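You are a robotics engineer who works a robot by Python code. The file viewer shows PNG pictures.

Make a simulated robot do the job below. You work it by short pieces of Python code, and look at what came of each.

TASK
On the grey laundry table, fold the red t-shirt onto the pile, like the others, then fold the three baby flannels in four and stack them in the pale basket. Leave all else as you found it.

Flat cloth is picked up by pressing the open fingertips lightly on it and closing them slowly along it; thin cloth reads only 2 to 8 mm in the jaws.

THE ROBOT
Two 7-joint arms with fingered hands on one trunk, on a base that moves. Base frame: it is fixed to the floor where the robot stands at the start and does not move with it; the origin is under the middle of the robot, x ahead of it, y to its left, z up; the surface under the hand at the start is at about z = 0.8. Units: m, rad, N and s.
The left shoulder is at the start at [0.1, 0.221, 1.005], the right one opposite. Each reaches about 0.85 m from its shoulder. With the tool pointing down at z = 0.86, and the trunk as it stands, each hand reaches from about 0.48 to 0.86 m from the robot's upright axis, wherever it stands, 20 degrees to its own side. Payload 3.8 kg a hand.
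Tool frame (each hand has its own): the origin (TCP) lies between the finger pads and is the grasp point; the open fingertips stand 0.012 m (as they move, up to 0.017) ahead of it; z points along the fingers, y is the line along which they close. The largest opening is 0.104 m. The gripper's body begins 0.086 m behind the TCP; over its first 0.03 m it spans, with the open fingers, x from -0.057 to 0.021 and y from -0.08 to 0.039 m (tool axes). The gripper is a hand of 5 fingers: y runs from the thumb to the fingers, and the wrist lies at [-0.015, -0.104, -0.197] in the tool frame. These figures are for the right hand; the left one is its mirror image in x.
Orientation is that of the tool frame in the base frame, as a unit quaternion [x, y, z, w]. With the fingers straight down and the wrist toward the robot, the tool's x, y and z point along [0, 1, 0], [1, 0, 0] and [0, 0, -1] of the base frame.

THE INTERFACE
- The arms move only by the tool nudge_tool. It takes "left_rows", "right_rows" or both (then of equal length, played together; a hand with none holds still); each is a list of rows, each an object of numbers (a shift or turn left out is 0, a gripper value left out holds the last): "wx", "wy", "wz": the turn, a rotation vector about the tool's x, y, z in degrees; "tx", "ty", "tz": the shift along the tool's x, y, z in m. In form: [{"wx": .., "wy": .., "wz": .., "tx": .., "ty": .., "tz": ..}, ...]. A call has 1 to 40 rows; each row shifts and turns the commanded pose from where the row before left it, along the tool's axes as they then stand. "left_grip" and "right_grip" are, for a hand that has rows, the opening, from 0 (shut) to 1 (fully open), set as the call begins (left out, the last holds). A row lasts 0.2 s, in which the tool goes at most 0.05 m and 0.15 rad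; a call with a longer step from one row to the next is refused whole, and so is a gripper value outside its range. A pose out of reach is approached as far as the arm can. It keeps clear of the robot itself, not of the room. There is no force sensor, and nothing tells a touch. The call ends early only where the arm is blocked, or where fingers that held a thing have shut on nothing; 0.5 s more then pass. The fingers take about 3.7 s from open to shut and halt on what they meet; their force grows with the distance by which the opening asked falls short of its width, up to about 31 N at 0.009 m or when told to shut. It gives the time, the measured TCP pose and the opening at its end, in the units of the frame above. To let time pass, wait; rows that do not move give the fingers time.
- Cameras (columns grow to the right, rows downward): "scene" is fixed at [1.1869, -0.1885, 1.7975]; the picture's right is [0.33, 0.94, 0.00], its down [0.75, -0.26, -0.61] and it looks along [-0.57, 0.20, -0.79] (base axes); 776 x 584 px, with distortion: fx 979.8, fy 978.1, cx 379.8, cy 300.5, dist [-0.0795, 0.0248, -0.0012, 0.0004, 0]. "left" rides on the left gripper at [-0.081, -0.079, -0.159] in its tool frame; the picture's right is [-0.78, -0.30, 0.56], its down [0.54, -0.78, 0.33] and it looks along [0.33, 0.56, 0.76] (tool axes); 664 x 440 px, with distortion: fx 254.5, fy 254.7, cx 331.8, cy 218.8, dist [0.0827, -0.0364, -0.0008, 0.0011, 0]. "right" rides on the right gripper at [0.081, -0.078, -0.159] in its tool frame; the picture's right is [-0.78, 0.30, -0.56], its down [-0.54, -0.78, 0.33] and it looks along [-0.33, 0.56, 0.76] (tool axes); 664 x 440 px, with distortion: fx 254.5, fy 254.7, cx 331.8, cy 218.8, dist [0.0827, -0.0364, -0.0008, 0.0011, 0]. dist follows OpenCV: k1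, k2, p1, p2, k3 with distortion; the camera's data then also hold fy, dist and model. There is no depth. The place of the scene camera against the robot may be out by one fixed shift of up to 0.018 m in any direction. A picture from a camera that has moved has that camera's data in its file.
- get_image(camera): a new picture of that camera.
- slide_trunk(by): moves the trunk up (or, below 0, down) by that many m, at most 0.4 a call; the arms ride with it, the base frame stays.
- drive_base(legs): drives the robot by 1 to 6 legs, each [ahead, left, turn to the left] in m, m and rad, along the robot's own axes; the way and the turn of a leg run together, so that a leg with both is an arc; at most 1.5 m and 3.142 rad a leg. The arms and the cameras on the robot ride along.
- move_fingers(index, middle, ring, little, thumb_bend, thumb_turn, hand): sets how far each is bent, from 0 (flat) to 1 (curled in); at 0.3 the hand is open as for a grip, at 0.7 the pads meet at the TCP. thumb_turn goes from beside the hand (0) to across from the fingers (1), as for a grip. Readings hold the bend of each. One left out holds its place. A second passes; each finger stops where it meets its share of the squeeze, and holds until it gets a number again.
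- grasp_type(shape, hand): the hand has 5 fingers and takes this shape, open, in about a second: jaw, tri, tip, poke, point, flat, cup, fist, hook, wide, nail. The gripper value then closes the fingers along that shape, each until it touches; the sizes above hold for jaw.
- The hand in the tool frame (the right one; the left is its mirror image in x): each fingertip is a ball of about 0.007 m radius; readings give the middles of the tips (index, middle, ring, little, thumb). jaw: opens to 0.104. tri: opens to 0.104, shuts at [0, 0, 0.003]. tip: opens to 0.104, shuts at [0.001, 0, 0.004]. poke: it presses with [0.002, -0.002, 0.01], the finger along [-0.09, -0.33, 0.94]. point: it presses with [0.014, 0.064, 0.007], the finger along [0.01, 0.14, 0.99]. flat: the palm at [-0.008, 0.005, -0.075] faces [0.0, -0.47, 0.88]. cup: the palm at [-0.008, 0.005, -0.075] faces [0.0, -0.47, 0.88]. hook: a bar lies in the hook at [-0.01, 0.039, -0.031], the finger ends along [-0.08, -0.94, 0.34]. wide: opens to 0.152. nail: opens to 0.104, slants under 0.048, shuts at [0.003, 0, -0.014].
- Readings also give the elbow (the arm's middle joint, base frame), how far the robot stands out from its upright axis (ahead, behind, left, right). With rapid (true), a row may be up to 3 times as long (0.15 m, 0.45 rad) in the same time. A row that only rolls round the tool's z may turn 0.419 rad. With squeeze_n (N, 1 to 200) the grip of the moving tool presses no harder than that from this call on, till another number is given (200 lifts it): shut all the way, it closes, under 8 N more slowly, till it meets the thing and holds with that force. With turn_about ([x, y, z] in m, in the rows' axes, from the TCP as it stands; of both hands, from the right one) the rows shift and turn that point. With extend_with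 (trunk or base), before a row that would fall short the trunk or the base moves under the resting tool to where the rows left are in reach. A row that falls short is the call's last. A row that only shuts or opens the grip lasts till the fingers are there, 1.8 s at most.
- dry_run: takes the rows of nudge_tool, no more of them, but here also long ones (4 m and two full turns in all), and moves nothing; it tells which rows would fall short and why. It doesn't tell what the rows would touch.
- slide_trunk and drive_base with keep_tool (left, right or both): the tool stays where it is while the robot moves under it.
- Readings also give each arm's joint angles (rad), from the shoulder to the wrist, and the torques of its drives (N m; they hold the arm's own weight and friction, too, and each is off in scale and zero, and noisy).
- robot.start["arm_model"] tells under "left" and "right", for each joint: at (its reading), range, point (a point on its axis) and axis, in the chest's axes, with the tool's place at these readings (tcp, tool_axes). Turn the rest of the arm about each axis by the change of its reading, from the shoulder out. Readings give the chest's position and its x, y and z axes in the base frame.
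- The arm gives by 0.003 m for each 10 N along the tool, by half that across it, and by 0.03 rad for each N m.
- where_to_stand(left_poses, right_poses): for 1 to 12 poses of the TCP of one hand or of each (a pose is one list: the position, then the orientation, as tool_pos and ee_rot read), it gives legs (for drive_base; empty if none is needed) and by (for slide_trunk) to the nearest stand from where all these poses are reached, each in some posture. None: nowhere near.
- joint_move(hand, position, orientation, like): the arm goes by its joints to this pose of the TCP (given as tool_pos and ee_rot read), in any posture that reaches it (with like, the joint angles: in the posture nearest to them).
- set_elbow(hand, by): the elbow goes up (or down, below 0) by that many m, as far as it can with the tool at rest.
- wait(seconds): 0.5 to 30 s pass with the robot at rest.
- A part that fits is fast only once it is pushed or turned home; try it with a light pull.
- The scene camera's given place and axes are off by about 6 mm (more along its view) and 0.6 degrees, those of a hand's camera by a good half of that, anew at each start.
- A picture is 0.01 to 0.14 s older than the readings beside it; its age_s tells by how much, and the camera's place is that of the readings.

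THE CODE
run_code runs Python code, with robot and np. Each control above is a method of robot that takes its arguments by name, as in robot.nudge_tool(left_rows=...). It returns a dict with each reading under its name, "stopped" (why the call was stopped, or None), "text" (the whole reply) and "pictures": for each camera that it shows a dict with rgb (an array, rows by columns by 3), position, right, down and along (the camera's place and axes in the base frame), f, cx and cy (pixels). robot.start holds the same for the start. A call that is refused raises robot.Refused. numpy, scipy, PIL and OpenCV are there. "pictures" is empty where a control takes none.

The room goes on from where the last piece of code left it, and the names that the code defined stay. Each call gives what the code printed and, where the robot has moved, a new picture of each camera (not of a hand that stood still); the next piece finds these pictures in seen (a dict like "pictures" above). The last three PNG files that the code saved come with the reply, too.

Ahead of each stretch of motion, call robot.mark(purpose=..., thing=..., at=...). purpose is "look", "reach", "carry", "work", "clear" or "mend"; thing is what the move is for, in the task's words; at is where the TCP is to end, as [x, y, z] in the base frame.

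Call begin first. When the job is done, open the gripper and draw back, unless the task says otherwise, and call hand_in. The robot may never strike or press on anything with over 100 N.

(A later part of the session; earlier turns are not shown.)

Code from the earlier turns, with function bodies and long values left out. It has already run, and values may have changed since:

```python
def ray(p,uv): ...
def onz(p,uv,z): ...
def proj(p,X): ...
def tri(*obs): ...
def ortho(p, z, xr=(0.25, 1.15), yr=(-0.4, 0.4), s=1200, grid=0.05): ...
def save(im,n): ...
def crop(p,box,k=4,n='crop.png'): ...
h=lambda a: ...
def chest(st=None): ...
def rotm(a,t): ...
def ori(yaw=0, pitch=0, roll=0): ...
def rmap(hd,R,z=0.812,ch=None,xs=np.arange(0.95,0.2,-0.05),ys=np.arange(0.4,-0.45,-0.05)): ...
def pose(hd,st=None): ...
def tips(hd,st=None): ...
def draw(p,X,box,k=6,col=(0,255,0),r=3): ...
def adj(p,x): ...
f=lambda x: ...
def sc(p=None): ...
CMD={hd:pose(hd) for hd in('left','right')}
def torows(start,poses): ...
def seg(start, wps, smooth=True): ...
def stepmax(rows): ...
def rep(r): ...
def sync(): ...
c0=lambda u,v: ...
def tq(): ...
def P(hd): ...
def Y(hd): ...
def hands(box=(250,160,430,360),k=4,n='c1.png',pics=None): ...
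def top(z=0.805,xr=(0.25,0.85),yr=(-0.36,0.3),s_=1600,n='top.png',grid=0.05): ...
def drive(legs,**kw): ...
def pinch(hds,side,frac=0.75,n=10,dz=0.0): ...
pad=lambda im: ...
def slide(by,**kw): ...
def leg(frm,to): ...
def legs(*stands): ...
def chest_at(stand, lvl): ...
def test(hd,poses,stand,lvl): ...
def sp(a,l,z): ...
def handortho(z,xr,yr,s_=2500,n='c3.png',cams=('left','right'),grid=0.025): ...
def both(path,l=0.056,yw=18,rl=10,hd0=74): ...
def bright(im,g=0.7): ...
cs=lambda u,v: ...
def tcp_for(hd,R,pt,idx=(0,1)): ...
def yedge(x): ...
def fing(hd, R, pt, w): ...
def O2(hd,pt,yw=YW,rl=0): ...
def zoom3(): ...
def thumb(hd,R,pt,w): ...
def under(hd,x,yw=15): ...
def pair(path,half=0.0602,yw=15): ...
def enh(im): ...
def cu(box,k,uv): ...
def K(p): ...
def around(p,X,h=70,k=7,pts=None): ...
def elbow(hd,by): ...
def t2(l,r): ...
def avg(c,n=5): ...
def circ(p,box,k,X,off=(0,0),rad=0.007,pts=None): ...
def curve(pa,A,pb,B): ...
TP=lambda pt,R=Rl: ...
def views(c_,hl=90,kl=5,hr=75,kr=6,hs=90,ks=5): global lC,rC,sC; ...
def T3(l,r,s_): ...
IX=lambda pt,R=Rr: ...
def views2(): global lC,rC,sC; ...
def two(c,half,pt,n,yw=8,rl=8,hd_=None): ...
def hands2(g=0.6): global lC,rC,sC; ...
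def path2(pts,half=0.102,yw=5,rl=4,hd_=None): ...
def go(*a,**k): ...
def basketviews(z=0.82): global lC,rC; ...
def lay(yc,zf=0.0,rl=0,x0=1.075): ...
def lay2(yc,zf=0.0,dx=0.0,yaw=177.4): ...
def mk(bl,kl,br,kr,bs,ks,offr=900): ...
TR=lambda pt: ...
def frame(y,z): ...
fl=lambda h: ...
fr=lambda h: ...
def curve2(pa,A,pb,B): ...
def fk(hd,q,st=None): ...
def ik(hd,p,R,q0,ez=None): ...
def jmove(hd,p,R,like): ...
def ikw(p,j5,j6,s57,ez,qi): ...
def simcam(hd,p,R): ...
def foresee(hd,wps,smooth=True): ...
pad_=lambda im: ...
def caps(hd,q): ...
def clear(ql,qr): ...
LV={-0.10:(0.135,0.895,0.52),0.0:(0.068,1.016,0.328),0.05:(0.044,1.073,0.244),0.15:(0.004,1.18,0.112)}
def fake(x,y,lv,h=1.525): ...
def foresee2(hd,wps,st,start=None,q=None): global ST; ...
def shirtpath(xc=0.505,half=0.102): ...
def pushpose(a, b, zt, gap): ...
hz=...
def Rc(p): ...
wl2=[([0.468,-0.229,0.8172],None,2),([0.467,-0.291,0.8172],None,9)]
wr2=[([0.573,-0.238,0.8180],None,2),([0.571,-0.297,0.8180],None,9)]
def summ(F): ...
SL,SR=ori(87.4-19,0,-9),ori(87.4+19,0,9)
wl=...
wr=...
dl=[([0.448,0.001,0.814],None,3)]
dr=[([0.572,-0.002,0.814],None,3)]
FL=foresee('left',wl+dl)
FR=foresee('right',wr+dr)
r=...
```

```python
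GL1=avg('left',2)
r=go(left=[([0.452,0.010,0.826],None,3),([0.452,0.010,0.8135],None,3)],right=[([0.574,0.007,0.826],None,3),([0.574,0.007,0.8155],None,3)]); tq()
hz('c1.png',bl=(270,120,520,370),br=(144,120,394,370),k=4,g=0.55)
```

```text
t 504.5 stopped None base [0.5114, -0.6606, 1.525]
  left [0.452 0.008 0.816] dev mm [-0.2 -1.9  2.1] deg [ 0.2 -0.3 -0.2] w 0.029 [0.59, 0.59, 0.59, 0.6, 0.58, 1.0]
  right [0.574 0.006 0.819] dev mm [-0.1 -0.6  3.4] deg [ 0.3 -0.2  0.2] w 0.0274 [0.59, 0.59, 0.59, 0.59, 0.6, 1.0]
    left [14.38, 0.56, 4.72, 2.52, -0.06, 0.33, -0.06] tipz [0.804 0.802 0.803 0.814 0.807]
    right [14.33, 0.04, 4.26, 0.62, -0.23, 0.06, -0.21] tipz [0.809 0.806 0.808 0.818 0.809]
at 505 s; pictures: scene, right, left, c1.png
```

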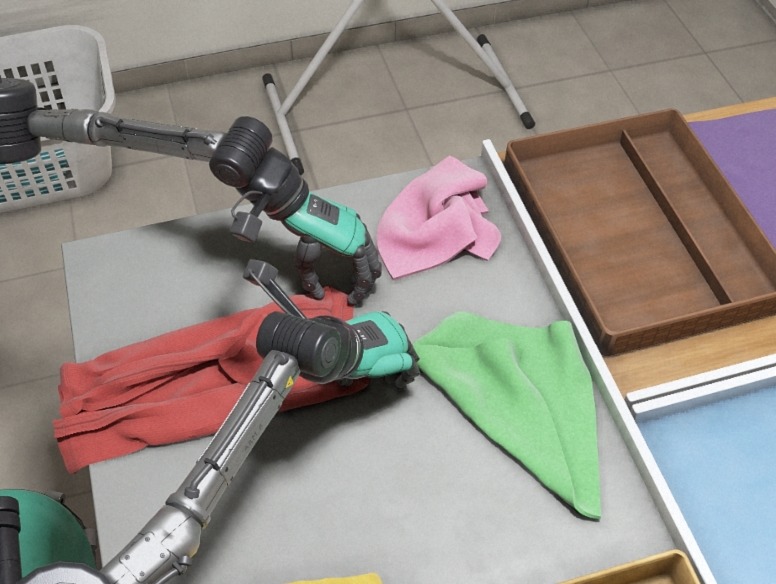

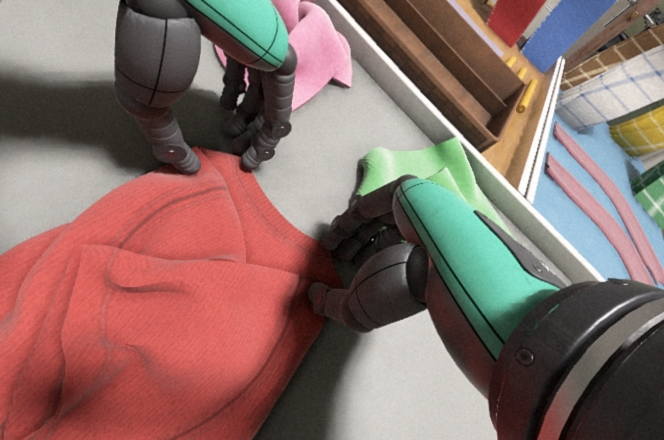

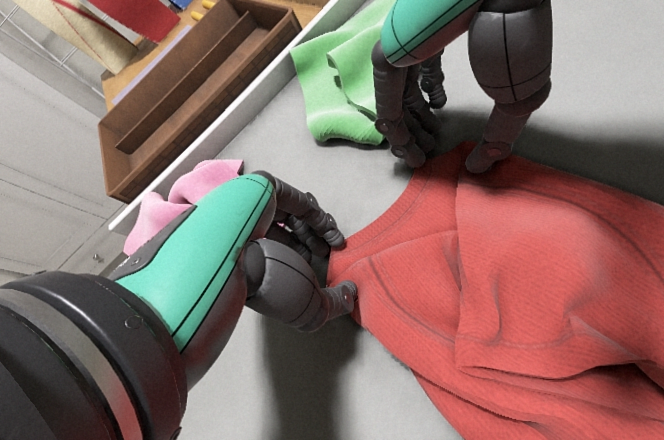

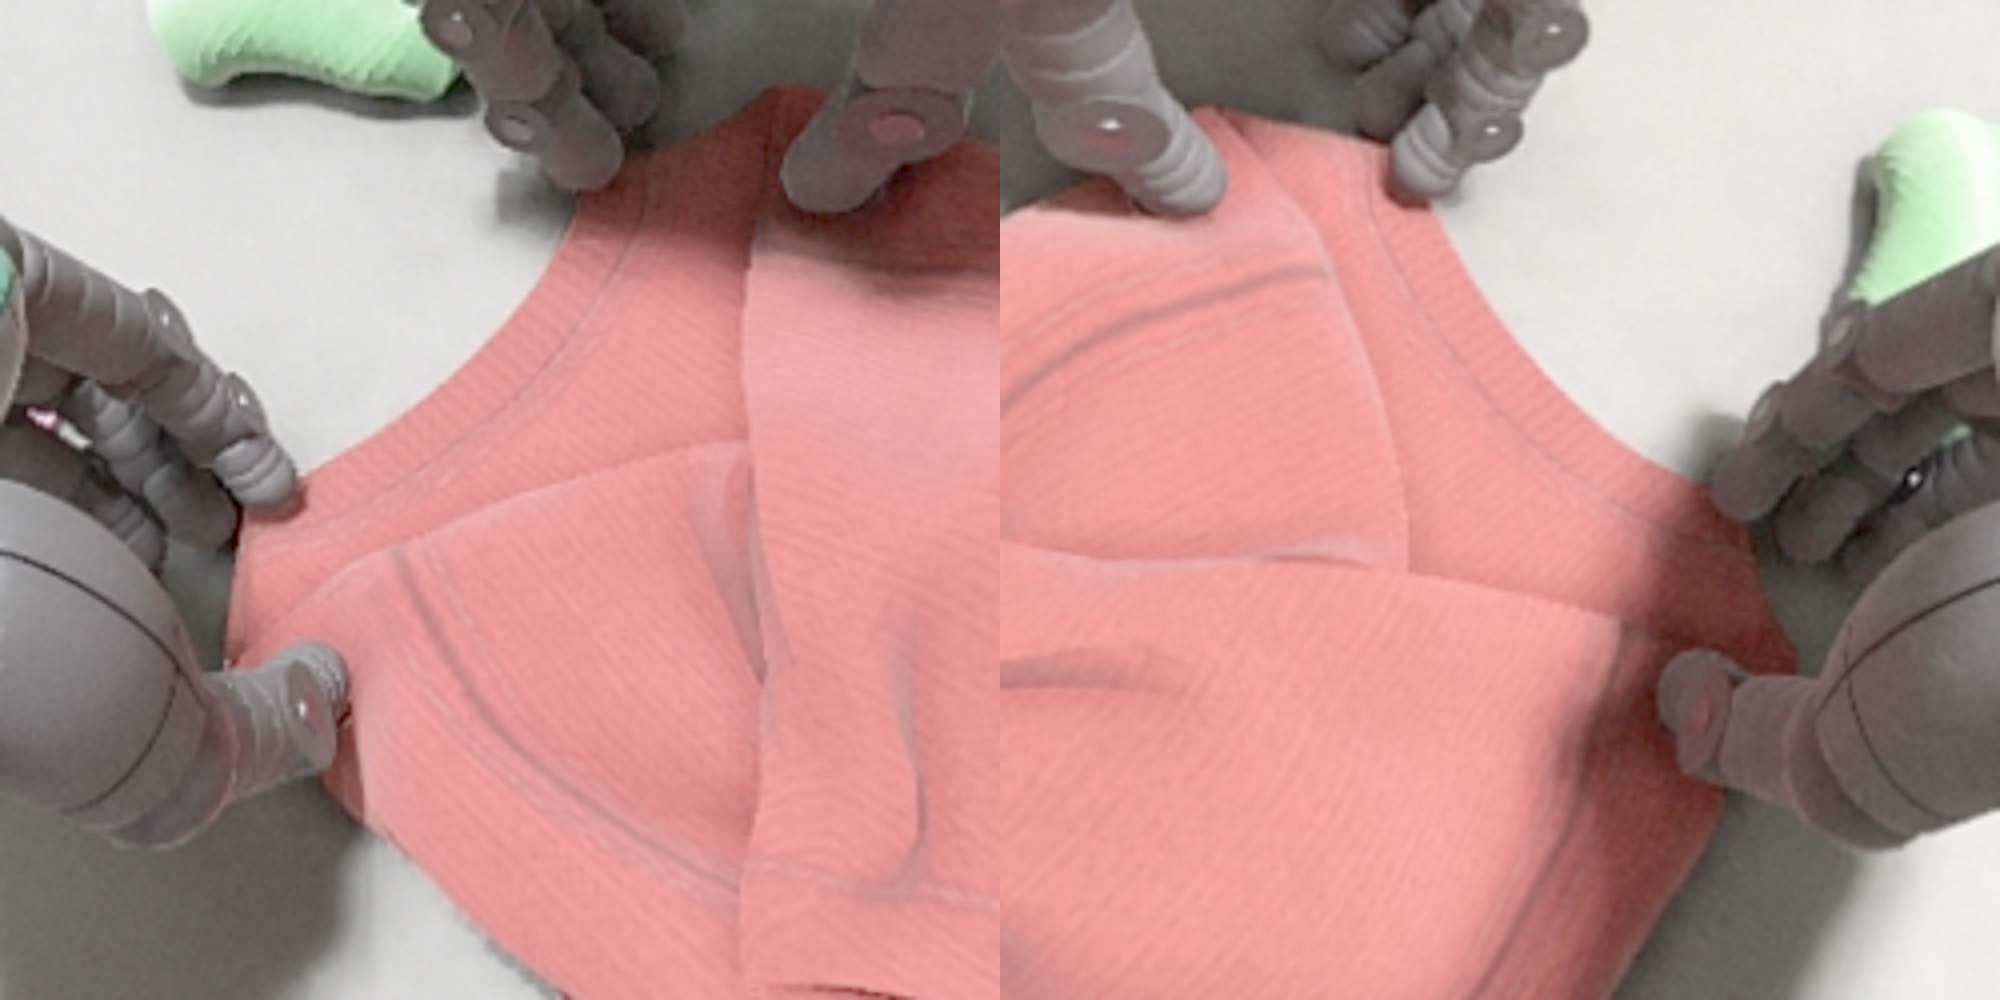

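```python
pl=P('left')-0.009*Y('left'); pl[2]=0.8138
pr=P('right')-0.009*Y('right'); pr[2]=0.8160
r=go(left=[(pl,None,5),(pl,None,3)],right=[(pr,None,5),(pr,None,3)],lg=0,rg=0,smooth=False); tq()
hz('c1.png',bl=(270,120,520,370),br=(144,120,394,370),k=4,g=0.55)
def hf(path,xl=0.452,xr=0.576):
    a=[];b=[]
    for y,z,pt,yw,rl,dx,n in path:
        a.append(([xl+dx,y+0.002,z],ori(87.4-yw,pt,-rl),n)); b.append(([xr+dx,y-0.002,z],ori(87.4+yw,pt,rl),n))
    return dict(left=a,right=b)
endp=hf([(-0.285,0.928,18,18,8,0.002,4),(-0.322,0.885,27,17,8,0.002,3),(-0.337,0.842,35,16,8,0.002,4)])
st0=hf([(-0.225,0.955,10,19,9,0,1)])
for lv in (0.06,0.10,0.15):
    F={}
    for hd,x in(('left',0.474),('right',0.574)):
        R7=O2(hd,70,20); ye=yedge(x)
        w=endp[hd]+[(thumb(hd,O2(hd,50,18,4),[x,ye-0.045,0.80],0.06),O2(hd,50,18,4),5),(thumb(hd,R7,[x,ye-0.009,0.765],0.07),R7,5),(thumb(hd,R7,[x,ye-0.007,0.806],0.002),R7,5)]
        F[hd]=foresee2(hd,[st0[hd][0][:2]+(10,)]+w,fake(0.506,-0.78,lv),start=(P(hd)+[0,-0.12,0],CMD[hd][1]))
        print(lv,hd,'fold',summ(F[hd][10:21]),'| pinch',summ(F[hd][21:]),F[hd][-6,:3])
```

```text
t 506.6 stopped None base [0.5114, -0.6606, 1.525]
  left [0.449 0.    0.816] dev mm [ 0.1 -1.2  1.7] deg [ 0.3 -0.3 -0.2] w 0.0 [0.71, 0.71, 0.72, 0.72, 0.75, 1.0]
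  right [ 0.576 -0.002  0.818] dev mm [-0.7 -0.7  2.4] deg [ 0.4 -0.2  0.2] w 0.0 [0.71, 0.72, 0.72, 0.72, 0.7, 1.0]
    left [14.24, 1.88, 5.26, 3.26, -0.2, 0.37, -0.06] tipz [0.807 0.802 0.804 0.813 0.808]
    right [14.49, 0.91, 5.16, 0.76, -0.37, -0.08, -0.12] tipz [0.81  0.806 0.806 0.817 0.809]
0.06 left fold ez 0.785 err 0.148 q4max 2.51 q6 -1.49..-0.96 q1 -0.30..1.28 | pinch ez 0.819 err 0.097 q4max 2.51 q6 -0.82..0.46 q1 -0.56..-0.20 [ 0.17  -0.774  0.819]
0.06 right fold ez 0.999 err 0.097 q4max 2.51 q6 -1.17..-0.92 q1 1.34..2.51 | pinch ez 0.825 err 0.053 q4max 2.51 q6 -0.97..0.51 q1 -0.47..0.70 [ 0.651 -0.86   0.834]
0.1 left fold ez 0.969 err 0.000 q4max 2.46 q6 -1.17..-0.84 q1 0.48..1.16 | pinch ez 0.900 err 0.000 q4max 2.41 q6 -1.00..-0.83 q1 0.30..0.43 [ 0.102 -0.649  0.9  ]
0.1 right fold ez 0.997 err 0.000 q4max 2.44 q6 -1.07..-0.97 q1 0.93..1.48 | pinch ez 0.930 err 0.000 q4max 2.39 q6 -1.23..-0.98 q1 0.72..0.89 [ 0.928 -0.623  0.93 ]
0.15 left fold ez 0.992 err 0.000 q4max 2.30 q6 -1.04..-0.70 q1 0.30..1.02 | pinch ez 0.933 err 0.000 q4max 2.21 q6 -0.98..-0.68 q1 0.13..0.26 [ 0.132 -0.672  0.933]
0.15 right fold ez 1.024 err 0.000 q4max 2.28 q6 -0.96..-0.86 q1 0.73..1.33 | pinch ez 0.960 err 0.000 q4max 2.20 q6 -1.20..-0.88 q1 0.57..0.69 [ 0.9   -0.646  0.96 ]
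at 507 s; pictures: scene, right, left, c1.png
```

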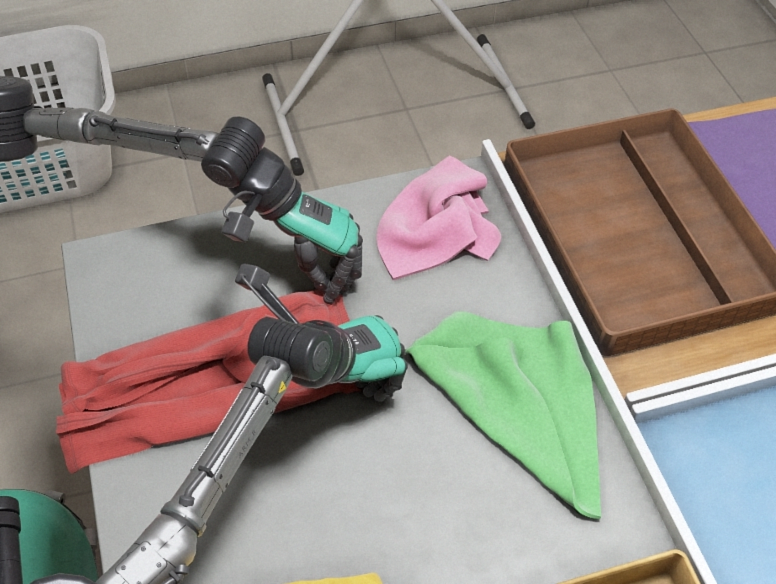

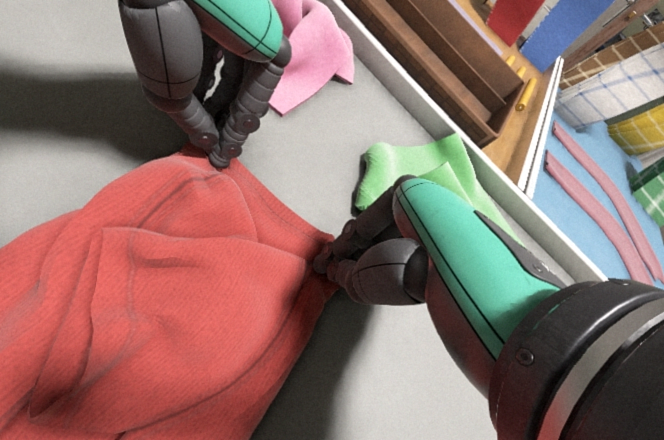

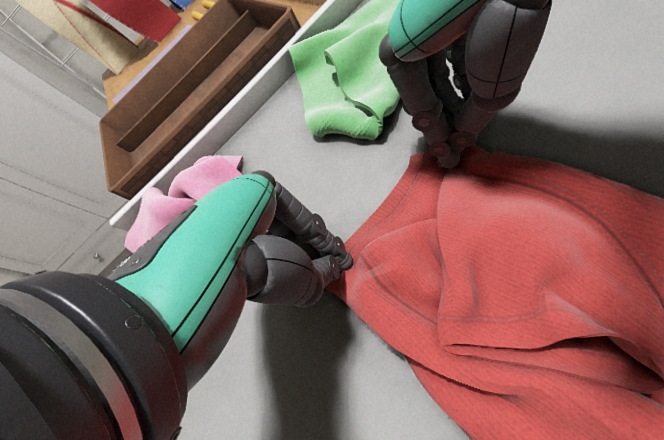

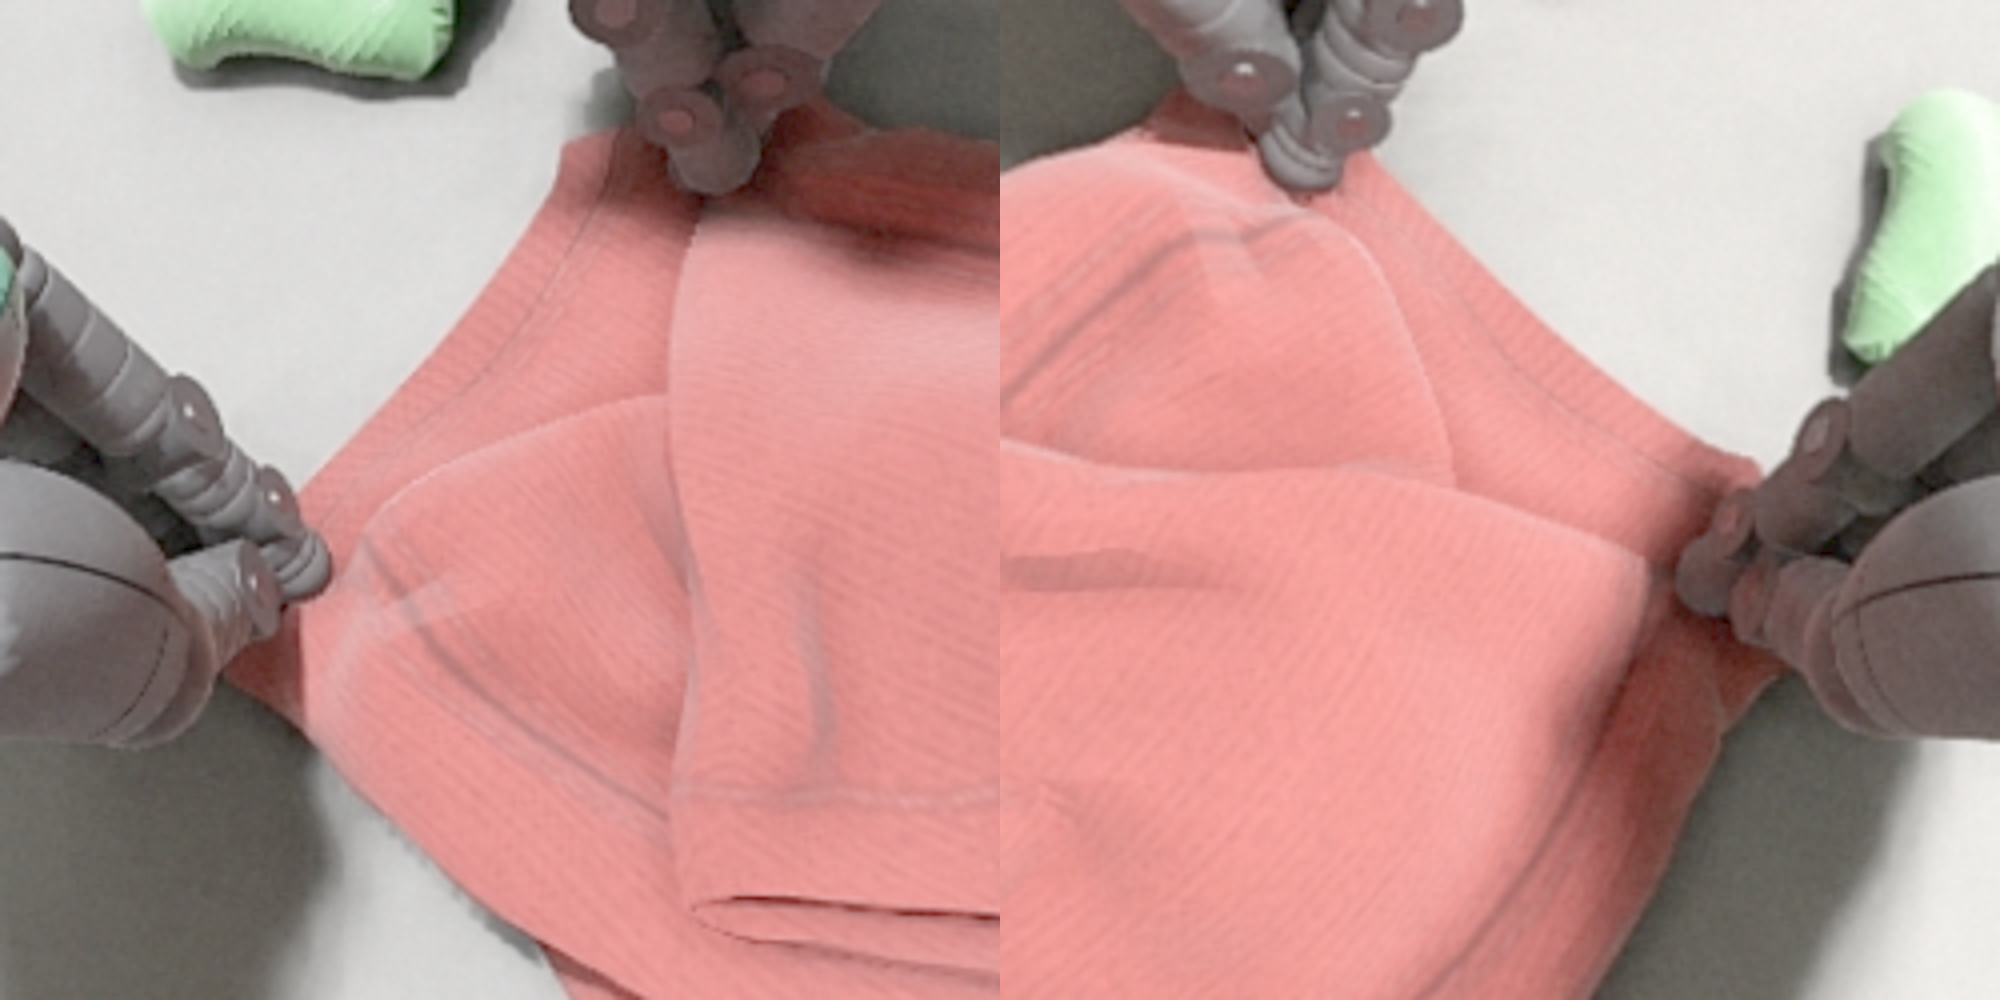

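```python
robot.mark(purpose='work',thing='red t-shirt, fold the collar end over to the hem',at=[0.578,-0.339,0.842])
w=hf([(-0.014,0.840,0,19,9,-0.001,3),(-0.045,0.872,3,19,9,-0.001,3)])
r=go(**w)
hz('c1.png',bl=(270,120,570,420),br=(94,120,394,420),k=3,g=0.55)
```

```text
t 508.5 stopped None base [0.5114, -0.6606, 1.525]
  left [ 0.451 -0.044  0.871] dev mm [-0.4 -1.4 -0.8] deg [-0.2  0.1  0.1] w 0.0 [0.71, 0.71, 0.71, 0.71, 0.72, 1.0]
  right [ 0.576 -0.047  0.871] dev mm [ 0.5  0.2 -1.3] deg [ 0.3 -0.1 -0.2] w 0.0 [0.68, 0.71, 0.71, 0.71, 0.7, 1.0]
at 509 s; pictures: scene, right, left, c1.png
```

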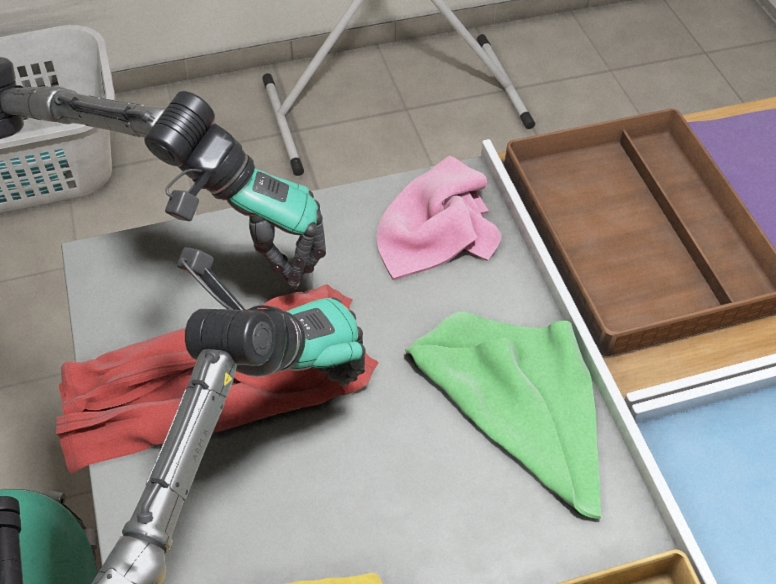

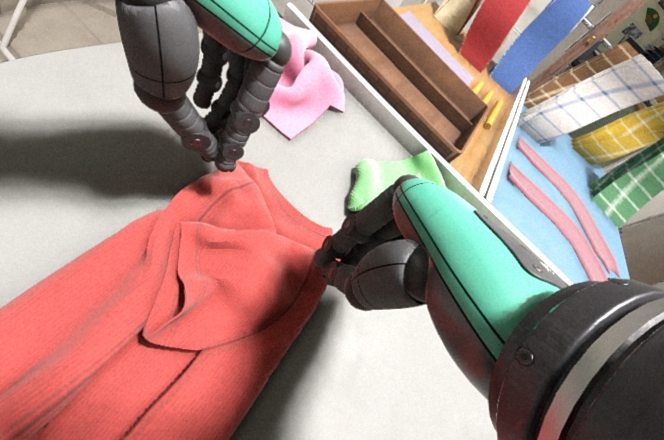

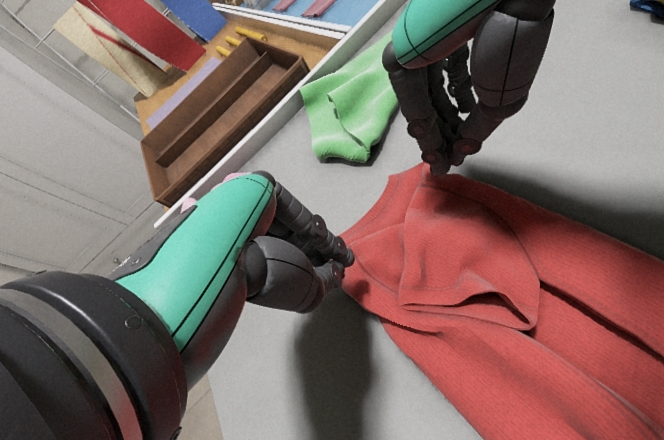

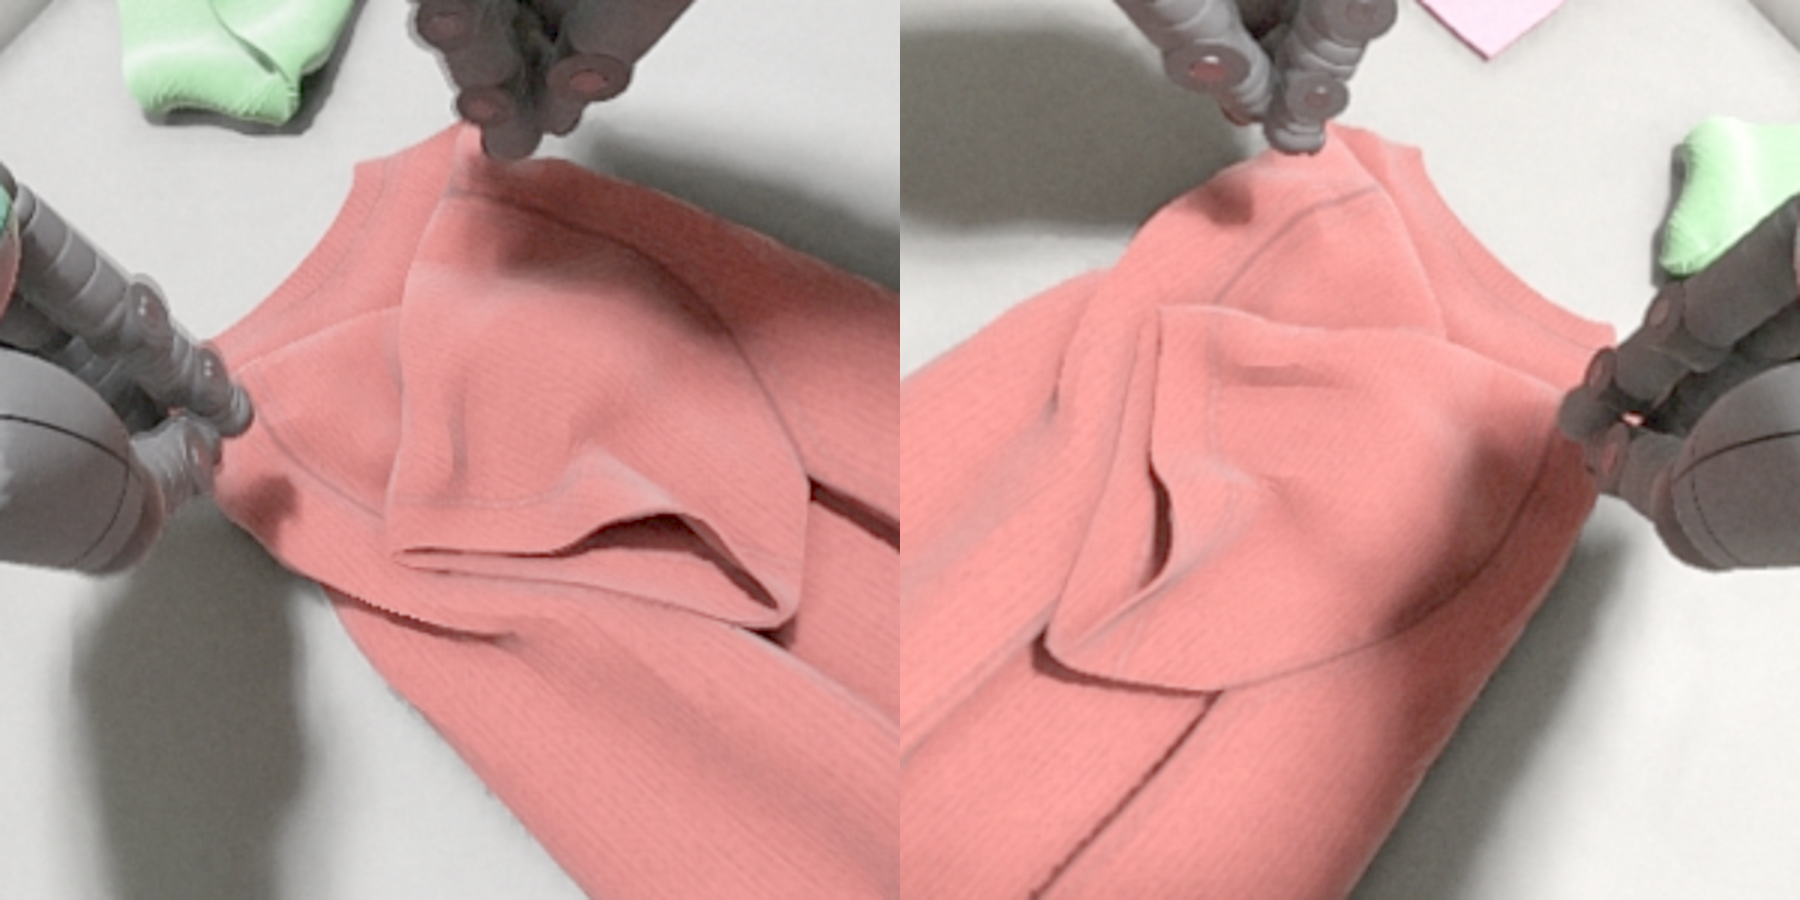

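```python
handortho(0.807,(0.39,0.63),(-0.10,0.06),3500,cams=('left','right','scene'),n='c3.png')
SL2,SR2=ori(14,6,0),ori(168,6,0)
wl=[([0.436,-0.03,0.88],ori(40,4,-4),4),([0.436,-0.003,0.862],SL2,4),([0.440,-0.003,0.84],None,2)]
wr=[([0.592,-0.03,0.88],ori(138,4,4),4),([0.592,-0.005,0.862],SR2,4),([0.588,-0.005,0.84],None,2)]
dl=[([0.440,-0.003,0.815],None,3)]; dr=[([0.588,-0.005,0.815],None,3)]
FL=foresee('left',wl+dl); FR=foresee('right',wr+dr); print(summ(FL),FL[-1]); print(summ(FR),FR[-1])
print([round(float(clear(a[4:],b[4:])),3) for a,b in zip(FL,FR)])
d=go(left=wl+dl,right=wr+dr,dry=True)
```

```text
ez 0.968 err 0.000 q4max 1.68 q6 -1.31..-1.15 q1 1.28..1.37 [ 0.198 -0.325  0.968  0.     1.309  0.466 -0.878  1.059  1.559 -1.247 -0.942]
ez 0.999 err 0.000 q4max 1.62 q6 -1.26..-0.99 q1 1.47..1.56 [ 0.82  -0.328  0.999  0.     1.468  0.327 -1.124  0.867  1.756 -1.196 -1.058]
[0.059, 0.079, 0.082, 0.079, 0.073, 0.068, 0.063, 0.058, 0.054, 0.05, 0.05, 0.05, 0.05]
{'left_rows': array([0.012, 0.125]), 'right_rows': array([0.012, 0.138])}
every row is in reach
left fingertips at the last pose, as now bent (base frame): [[0.443, -0.012, 0.81], [0.441, 0.008, 0.81], [0.437, 0.023, 0.815], [0.434, 0.039, 0.827], [0.435, -0.002, 0.814]]
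right fingertips at the last pose, as now bent (base frame): [[0.582, -0.012, 0.809], [0.589, 0.007, 0.811], [0.59, 0.022, 0.814], [0.593, 0.038, 0.826], [0.59, -0.003, 0.812]]
at 509 s; pictures: scene, c3.png
```

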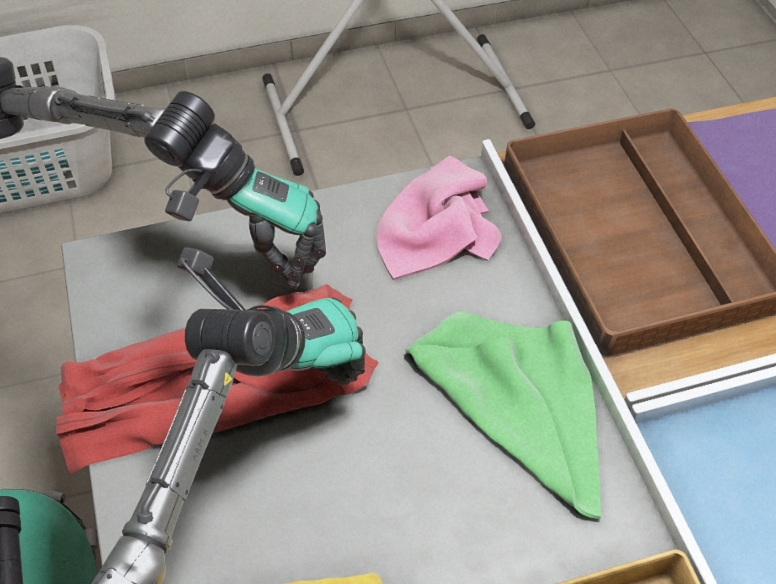

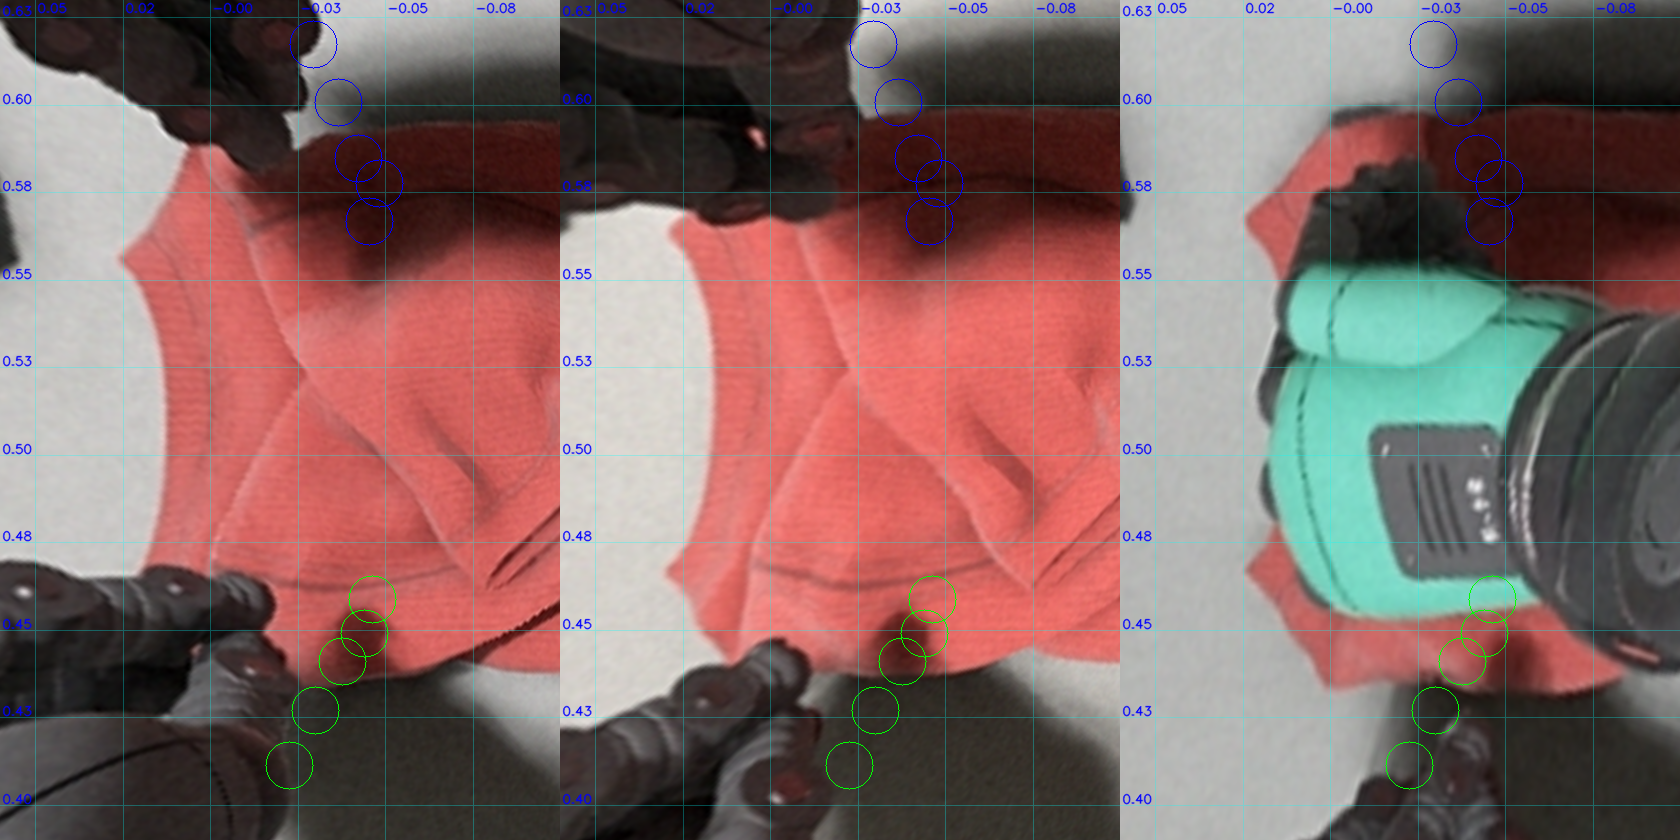

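```python
robot.mark(purpose='mend',thing='red t-shirt, both shoulder corners',at=[0.586,-0.010,0.816])
SL2,SR2=ori(10,7,0),ori(170,7,0)
wl=[([0.444,-0.03,0.876],ori(40,5,-4),4),([0.444,-0.011,0.858],SL2,5),([0.445,-0.010,0.832],None,3)]
wr=[([0.585,-0.03,0.876],ori(136,5,4),4),([0.587,-0.011,0.858],SR2,5),([0.587,-0.010,0.834],None,3)]
d=go(left=wl,right=wr,dry=True)
if 'every row is in reach' in d['text']:
    r=go(left=wl,right=wr,lg=0.028/0.104,rg=0.028/0.104)
    handortho(0.807,(0.39,0.63),(-0.10,0.06),3500,cams=('left','right'),n='c3.png')
    hz('c1.png',bl=(270,120,520,370),br=(144,120,394,370),k=4,g=0.55)
```

```text
{'left_rows': array([0.01 , 0.125]), 'right_rows': array([0.009, 0.13 ])}
every row is in reach
left fingertips at the last pose, as now bent (base frame): [[0.447, -0.019, 0.827], [0.447, 0.001, 0.827], [0.444, 0.016, 0.832], [0.442, 0.032, 0.844], [0.44, -0.009, 0.831]]
right fingertips at the last pose, as now bent (base frame): [[0.581, -0.017, 0.828], [0.587, 0.002, 0.83], [0.588, 0.017, 0.833], [0.59, 0.033, 0.845], [0.588, -0.008, 0.831]]
t 511.9 stopped None base [0.5114, -0.6606, 1.525]
  left [ 0.445 -0.011  0.831] dev mm [-0.4 -0.8 -0.6] deg [ 0.1 -0.2 -0.2] w 0.0288 [0.59, 0.6, 0.59, 0.59, 0.59, 1.0]
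  right [ 0.588 -0.011  0.833] dev mm [ 0.6 -0.5 -1.1] deg [ 0.2 -0.2 -0.1] w 0.0281 [0.59, 0.59, 0.59, 0.59, 0.58, 1.0]
at 512 s; pictures: scene, right, left, c3.png, c1.png
```

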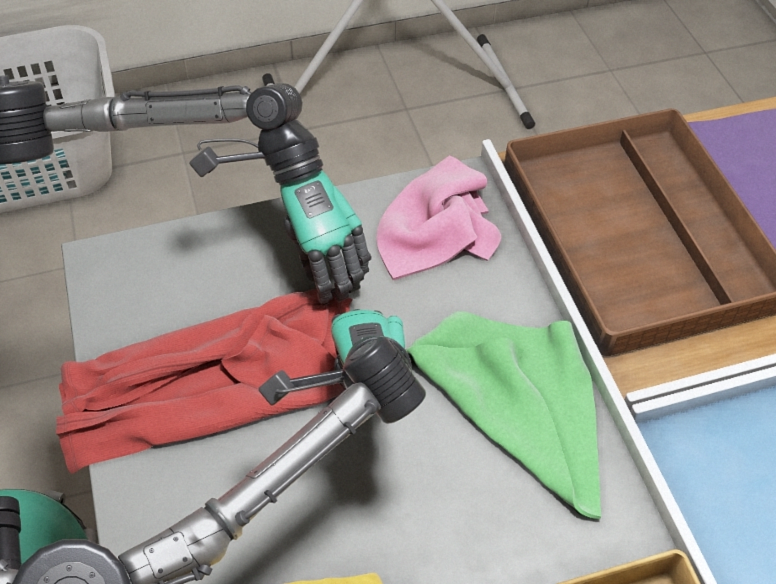

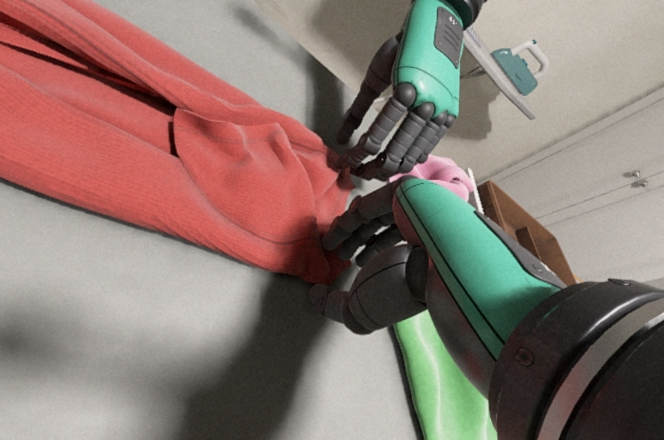

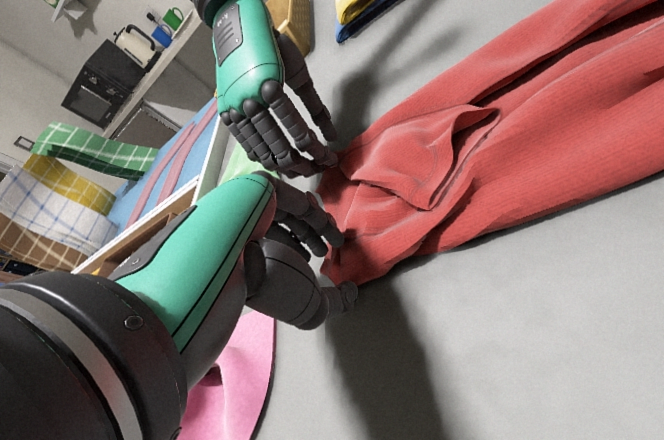

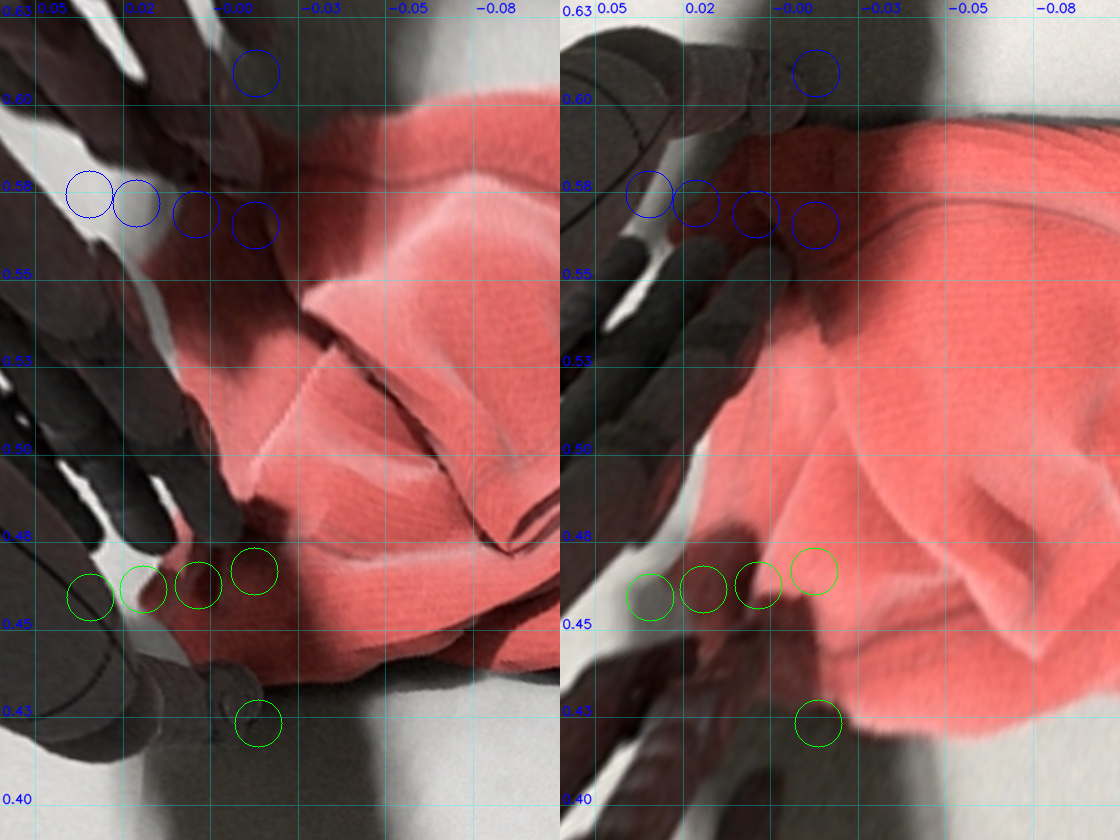

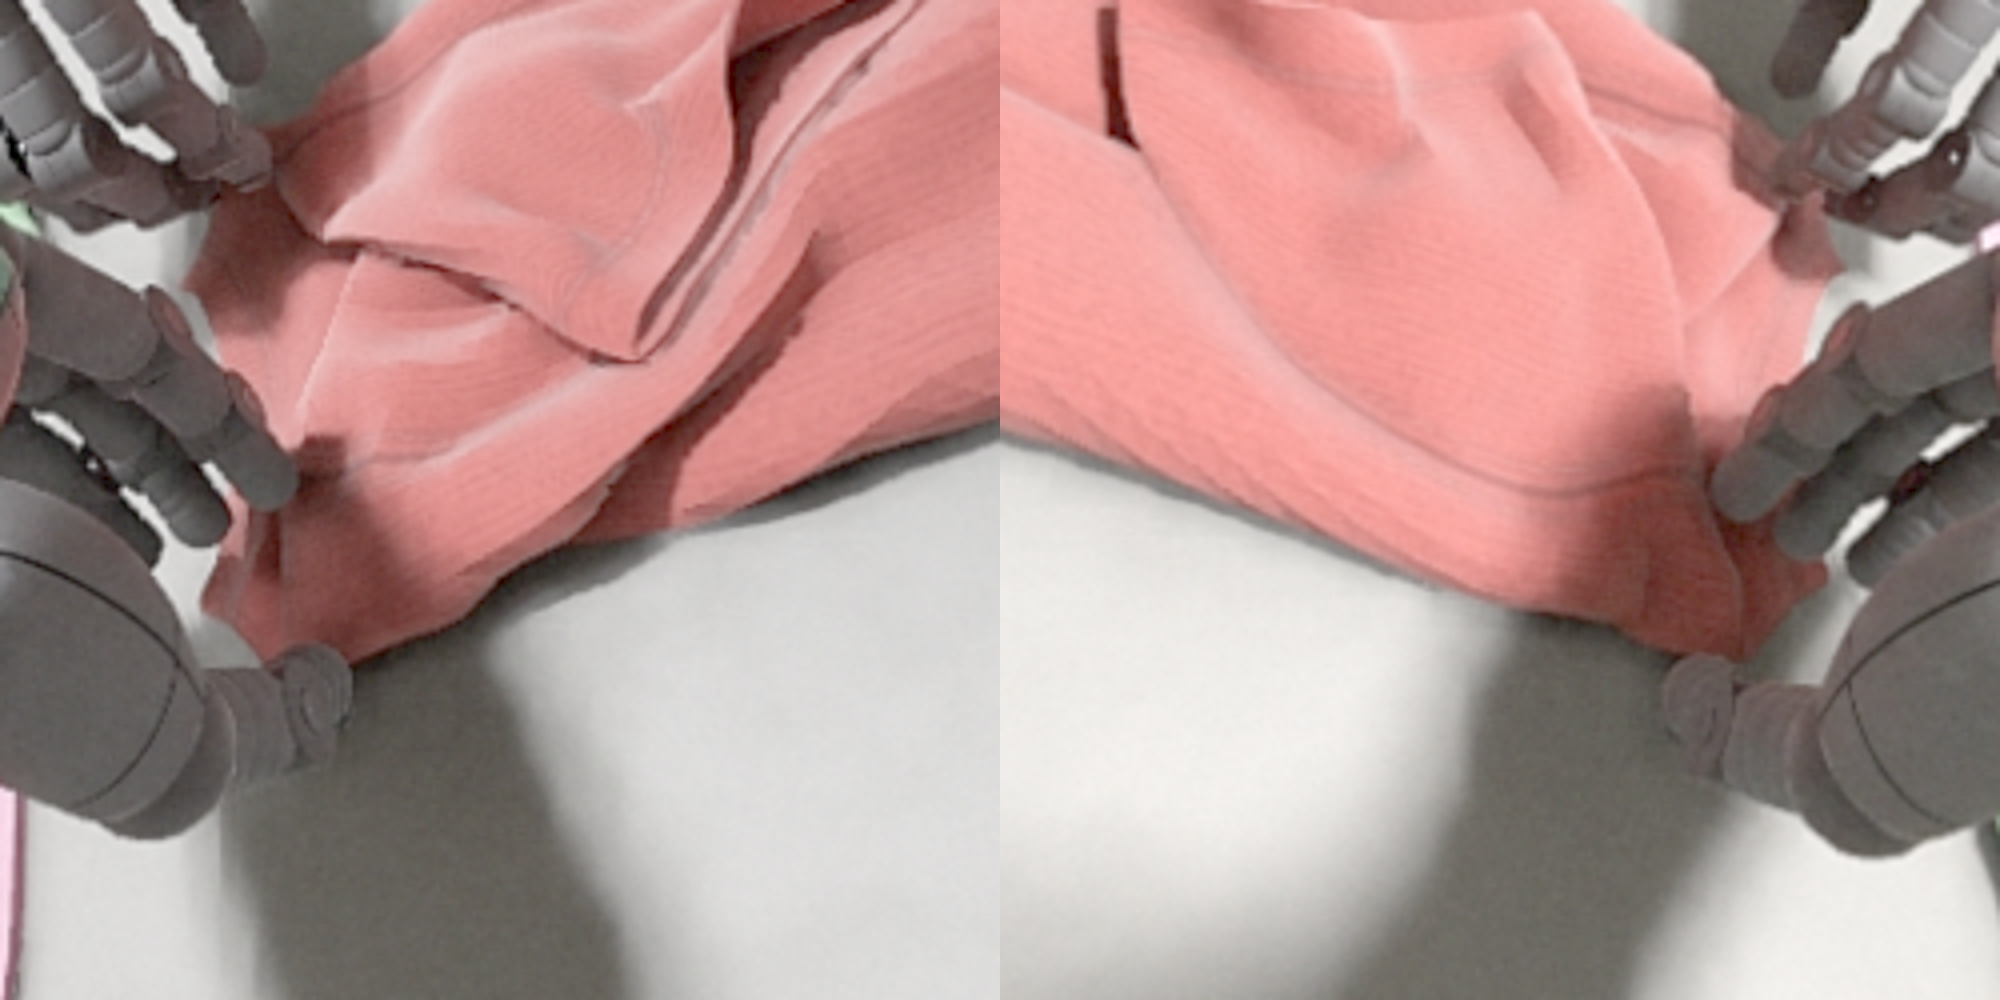

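```python
r=go(left=[([0.446,-0.015,0.822],None,2),([0.446,-0.015,0.8135],None,3)],right=[([0.585,-0.015,0.823],None,2),([0.585,-0.015,0.8150],None,3)]); tq()
hz('c1.png',bl=(270,120,520,370),br=(144,120,394,370),k=4,g=0.5)
```

```text
t 513.4 stopped None base [0.5114, -0.6606, 1.525]
  left [ 0.446 -0.017  0.816] dev mm [-0.5 -1.6  2.7] deg [ 0.3 -0.1 -0.2] w 0.029 [0.59, 0.6, 0.59, 0.59, 0.59, 1.0]
  right [ 0.585 -0.015  0.82 ] dev mm [0.4 0.1 4.7] deg [ 0.3 -0.4 -0.1] w 0.0261 [0.59, 0.59, 0.59, 0.59, 0.6, 1.0]
    left [15.01, 0.34, 3.79, 3.63, 0.39, 0.18, 0.01] tipz [0.808 0.809 0.812 0.824 0.804]
    right [13.48, -1.25, 2.28, 1.55, 0.1, 0.01, -0.11] tipz [0.811 0.811 0.816 0.828 0.807]
at 513 s; pictures: scene, right, left, c1.png
```

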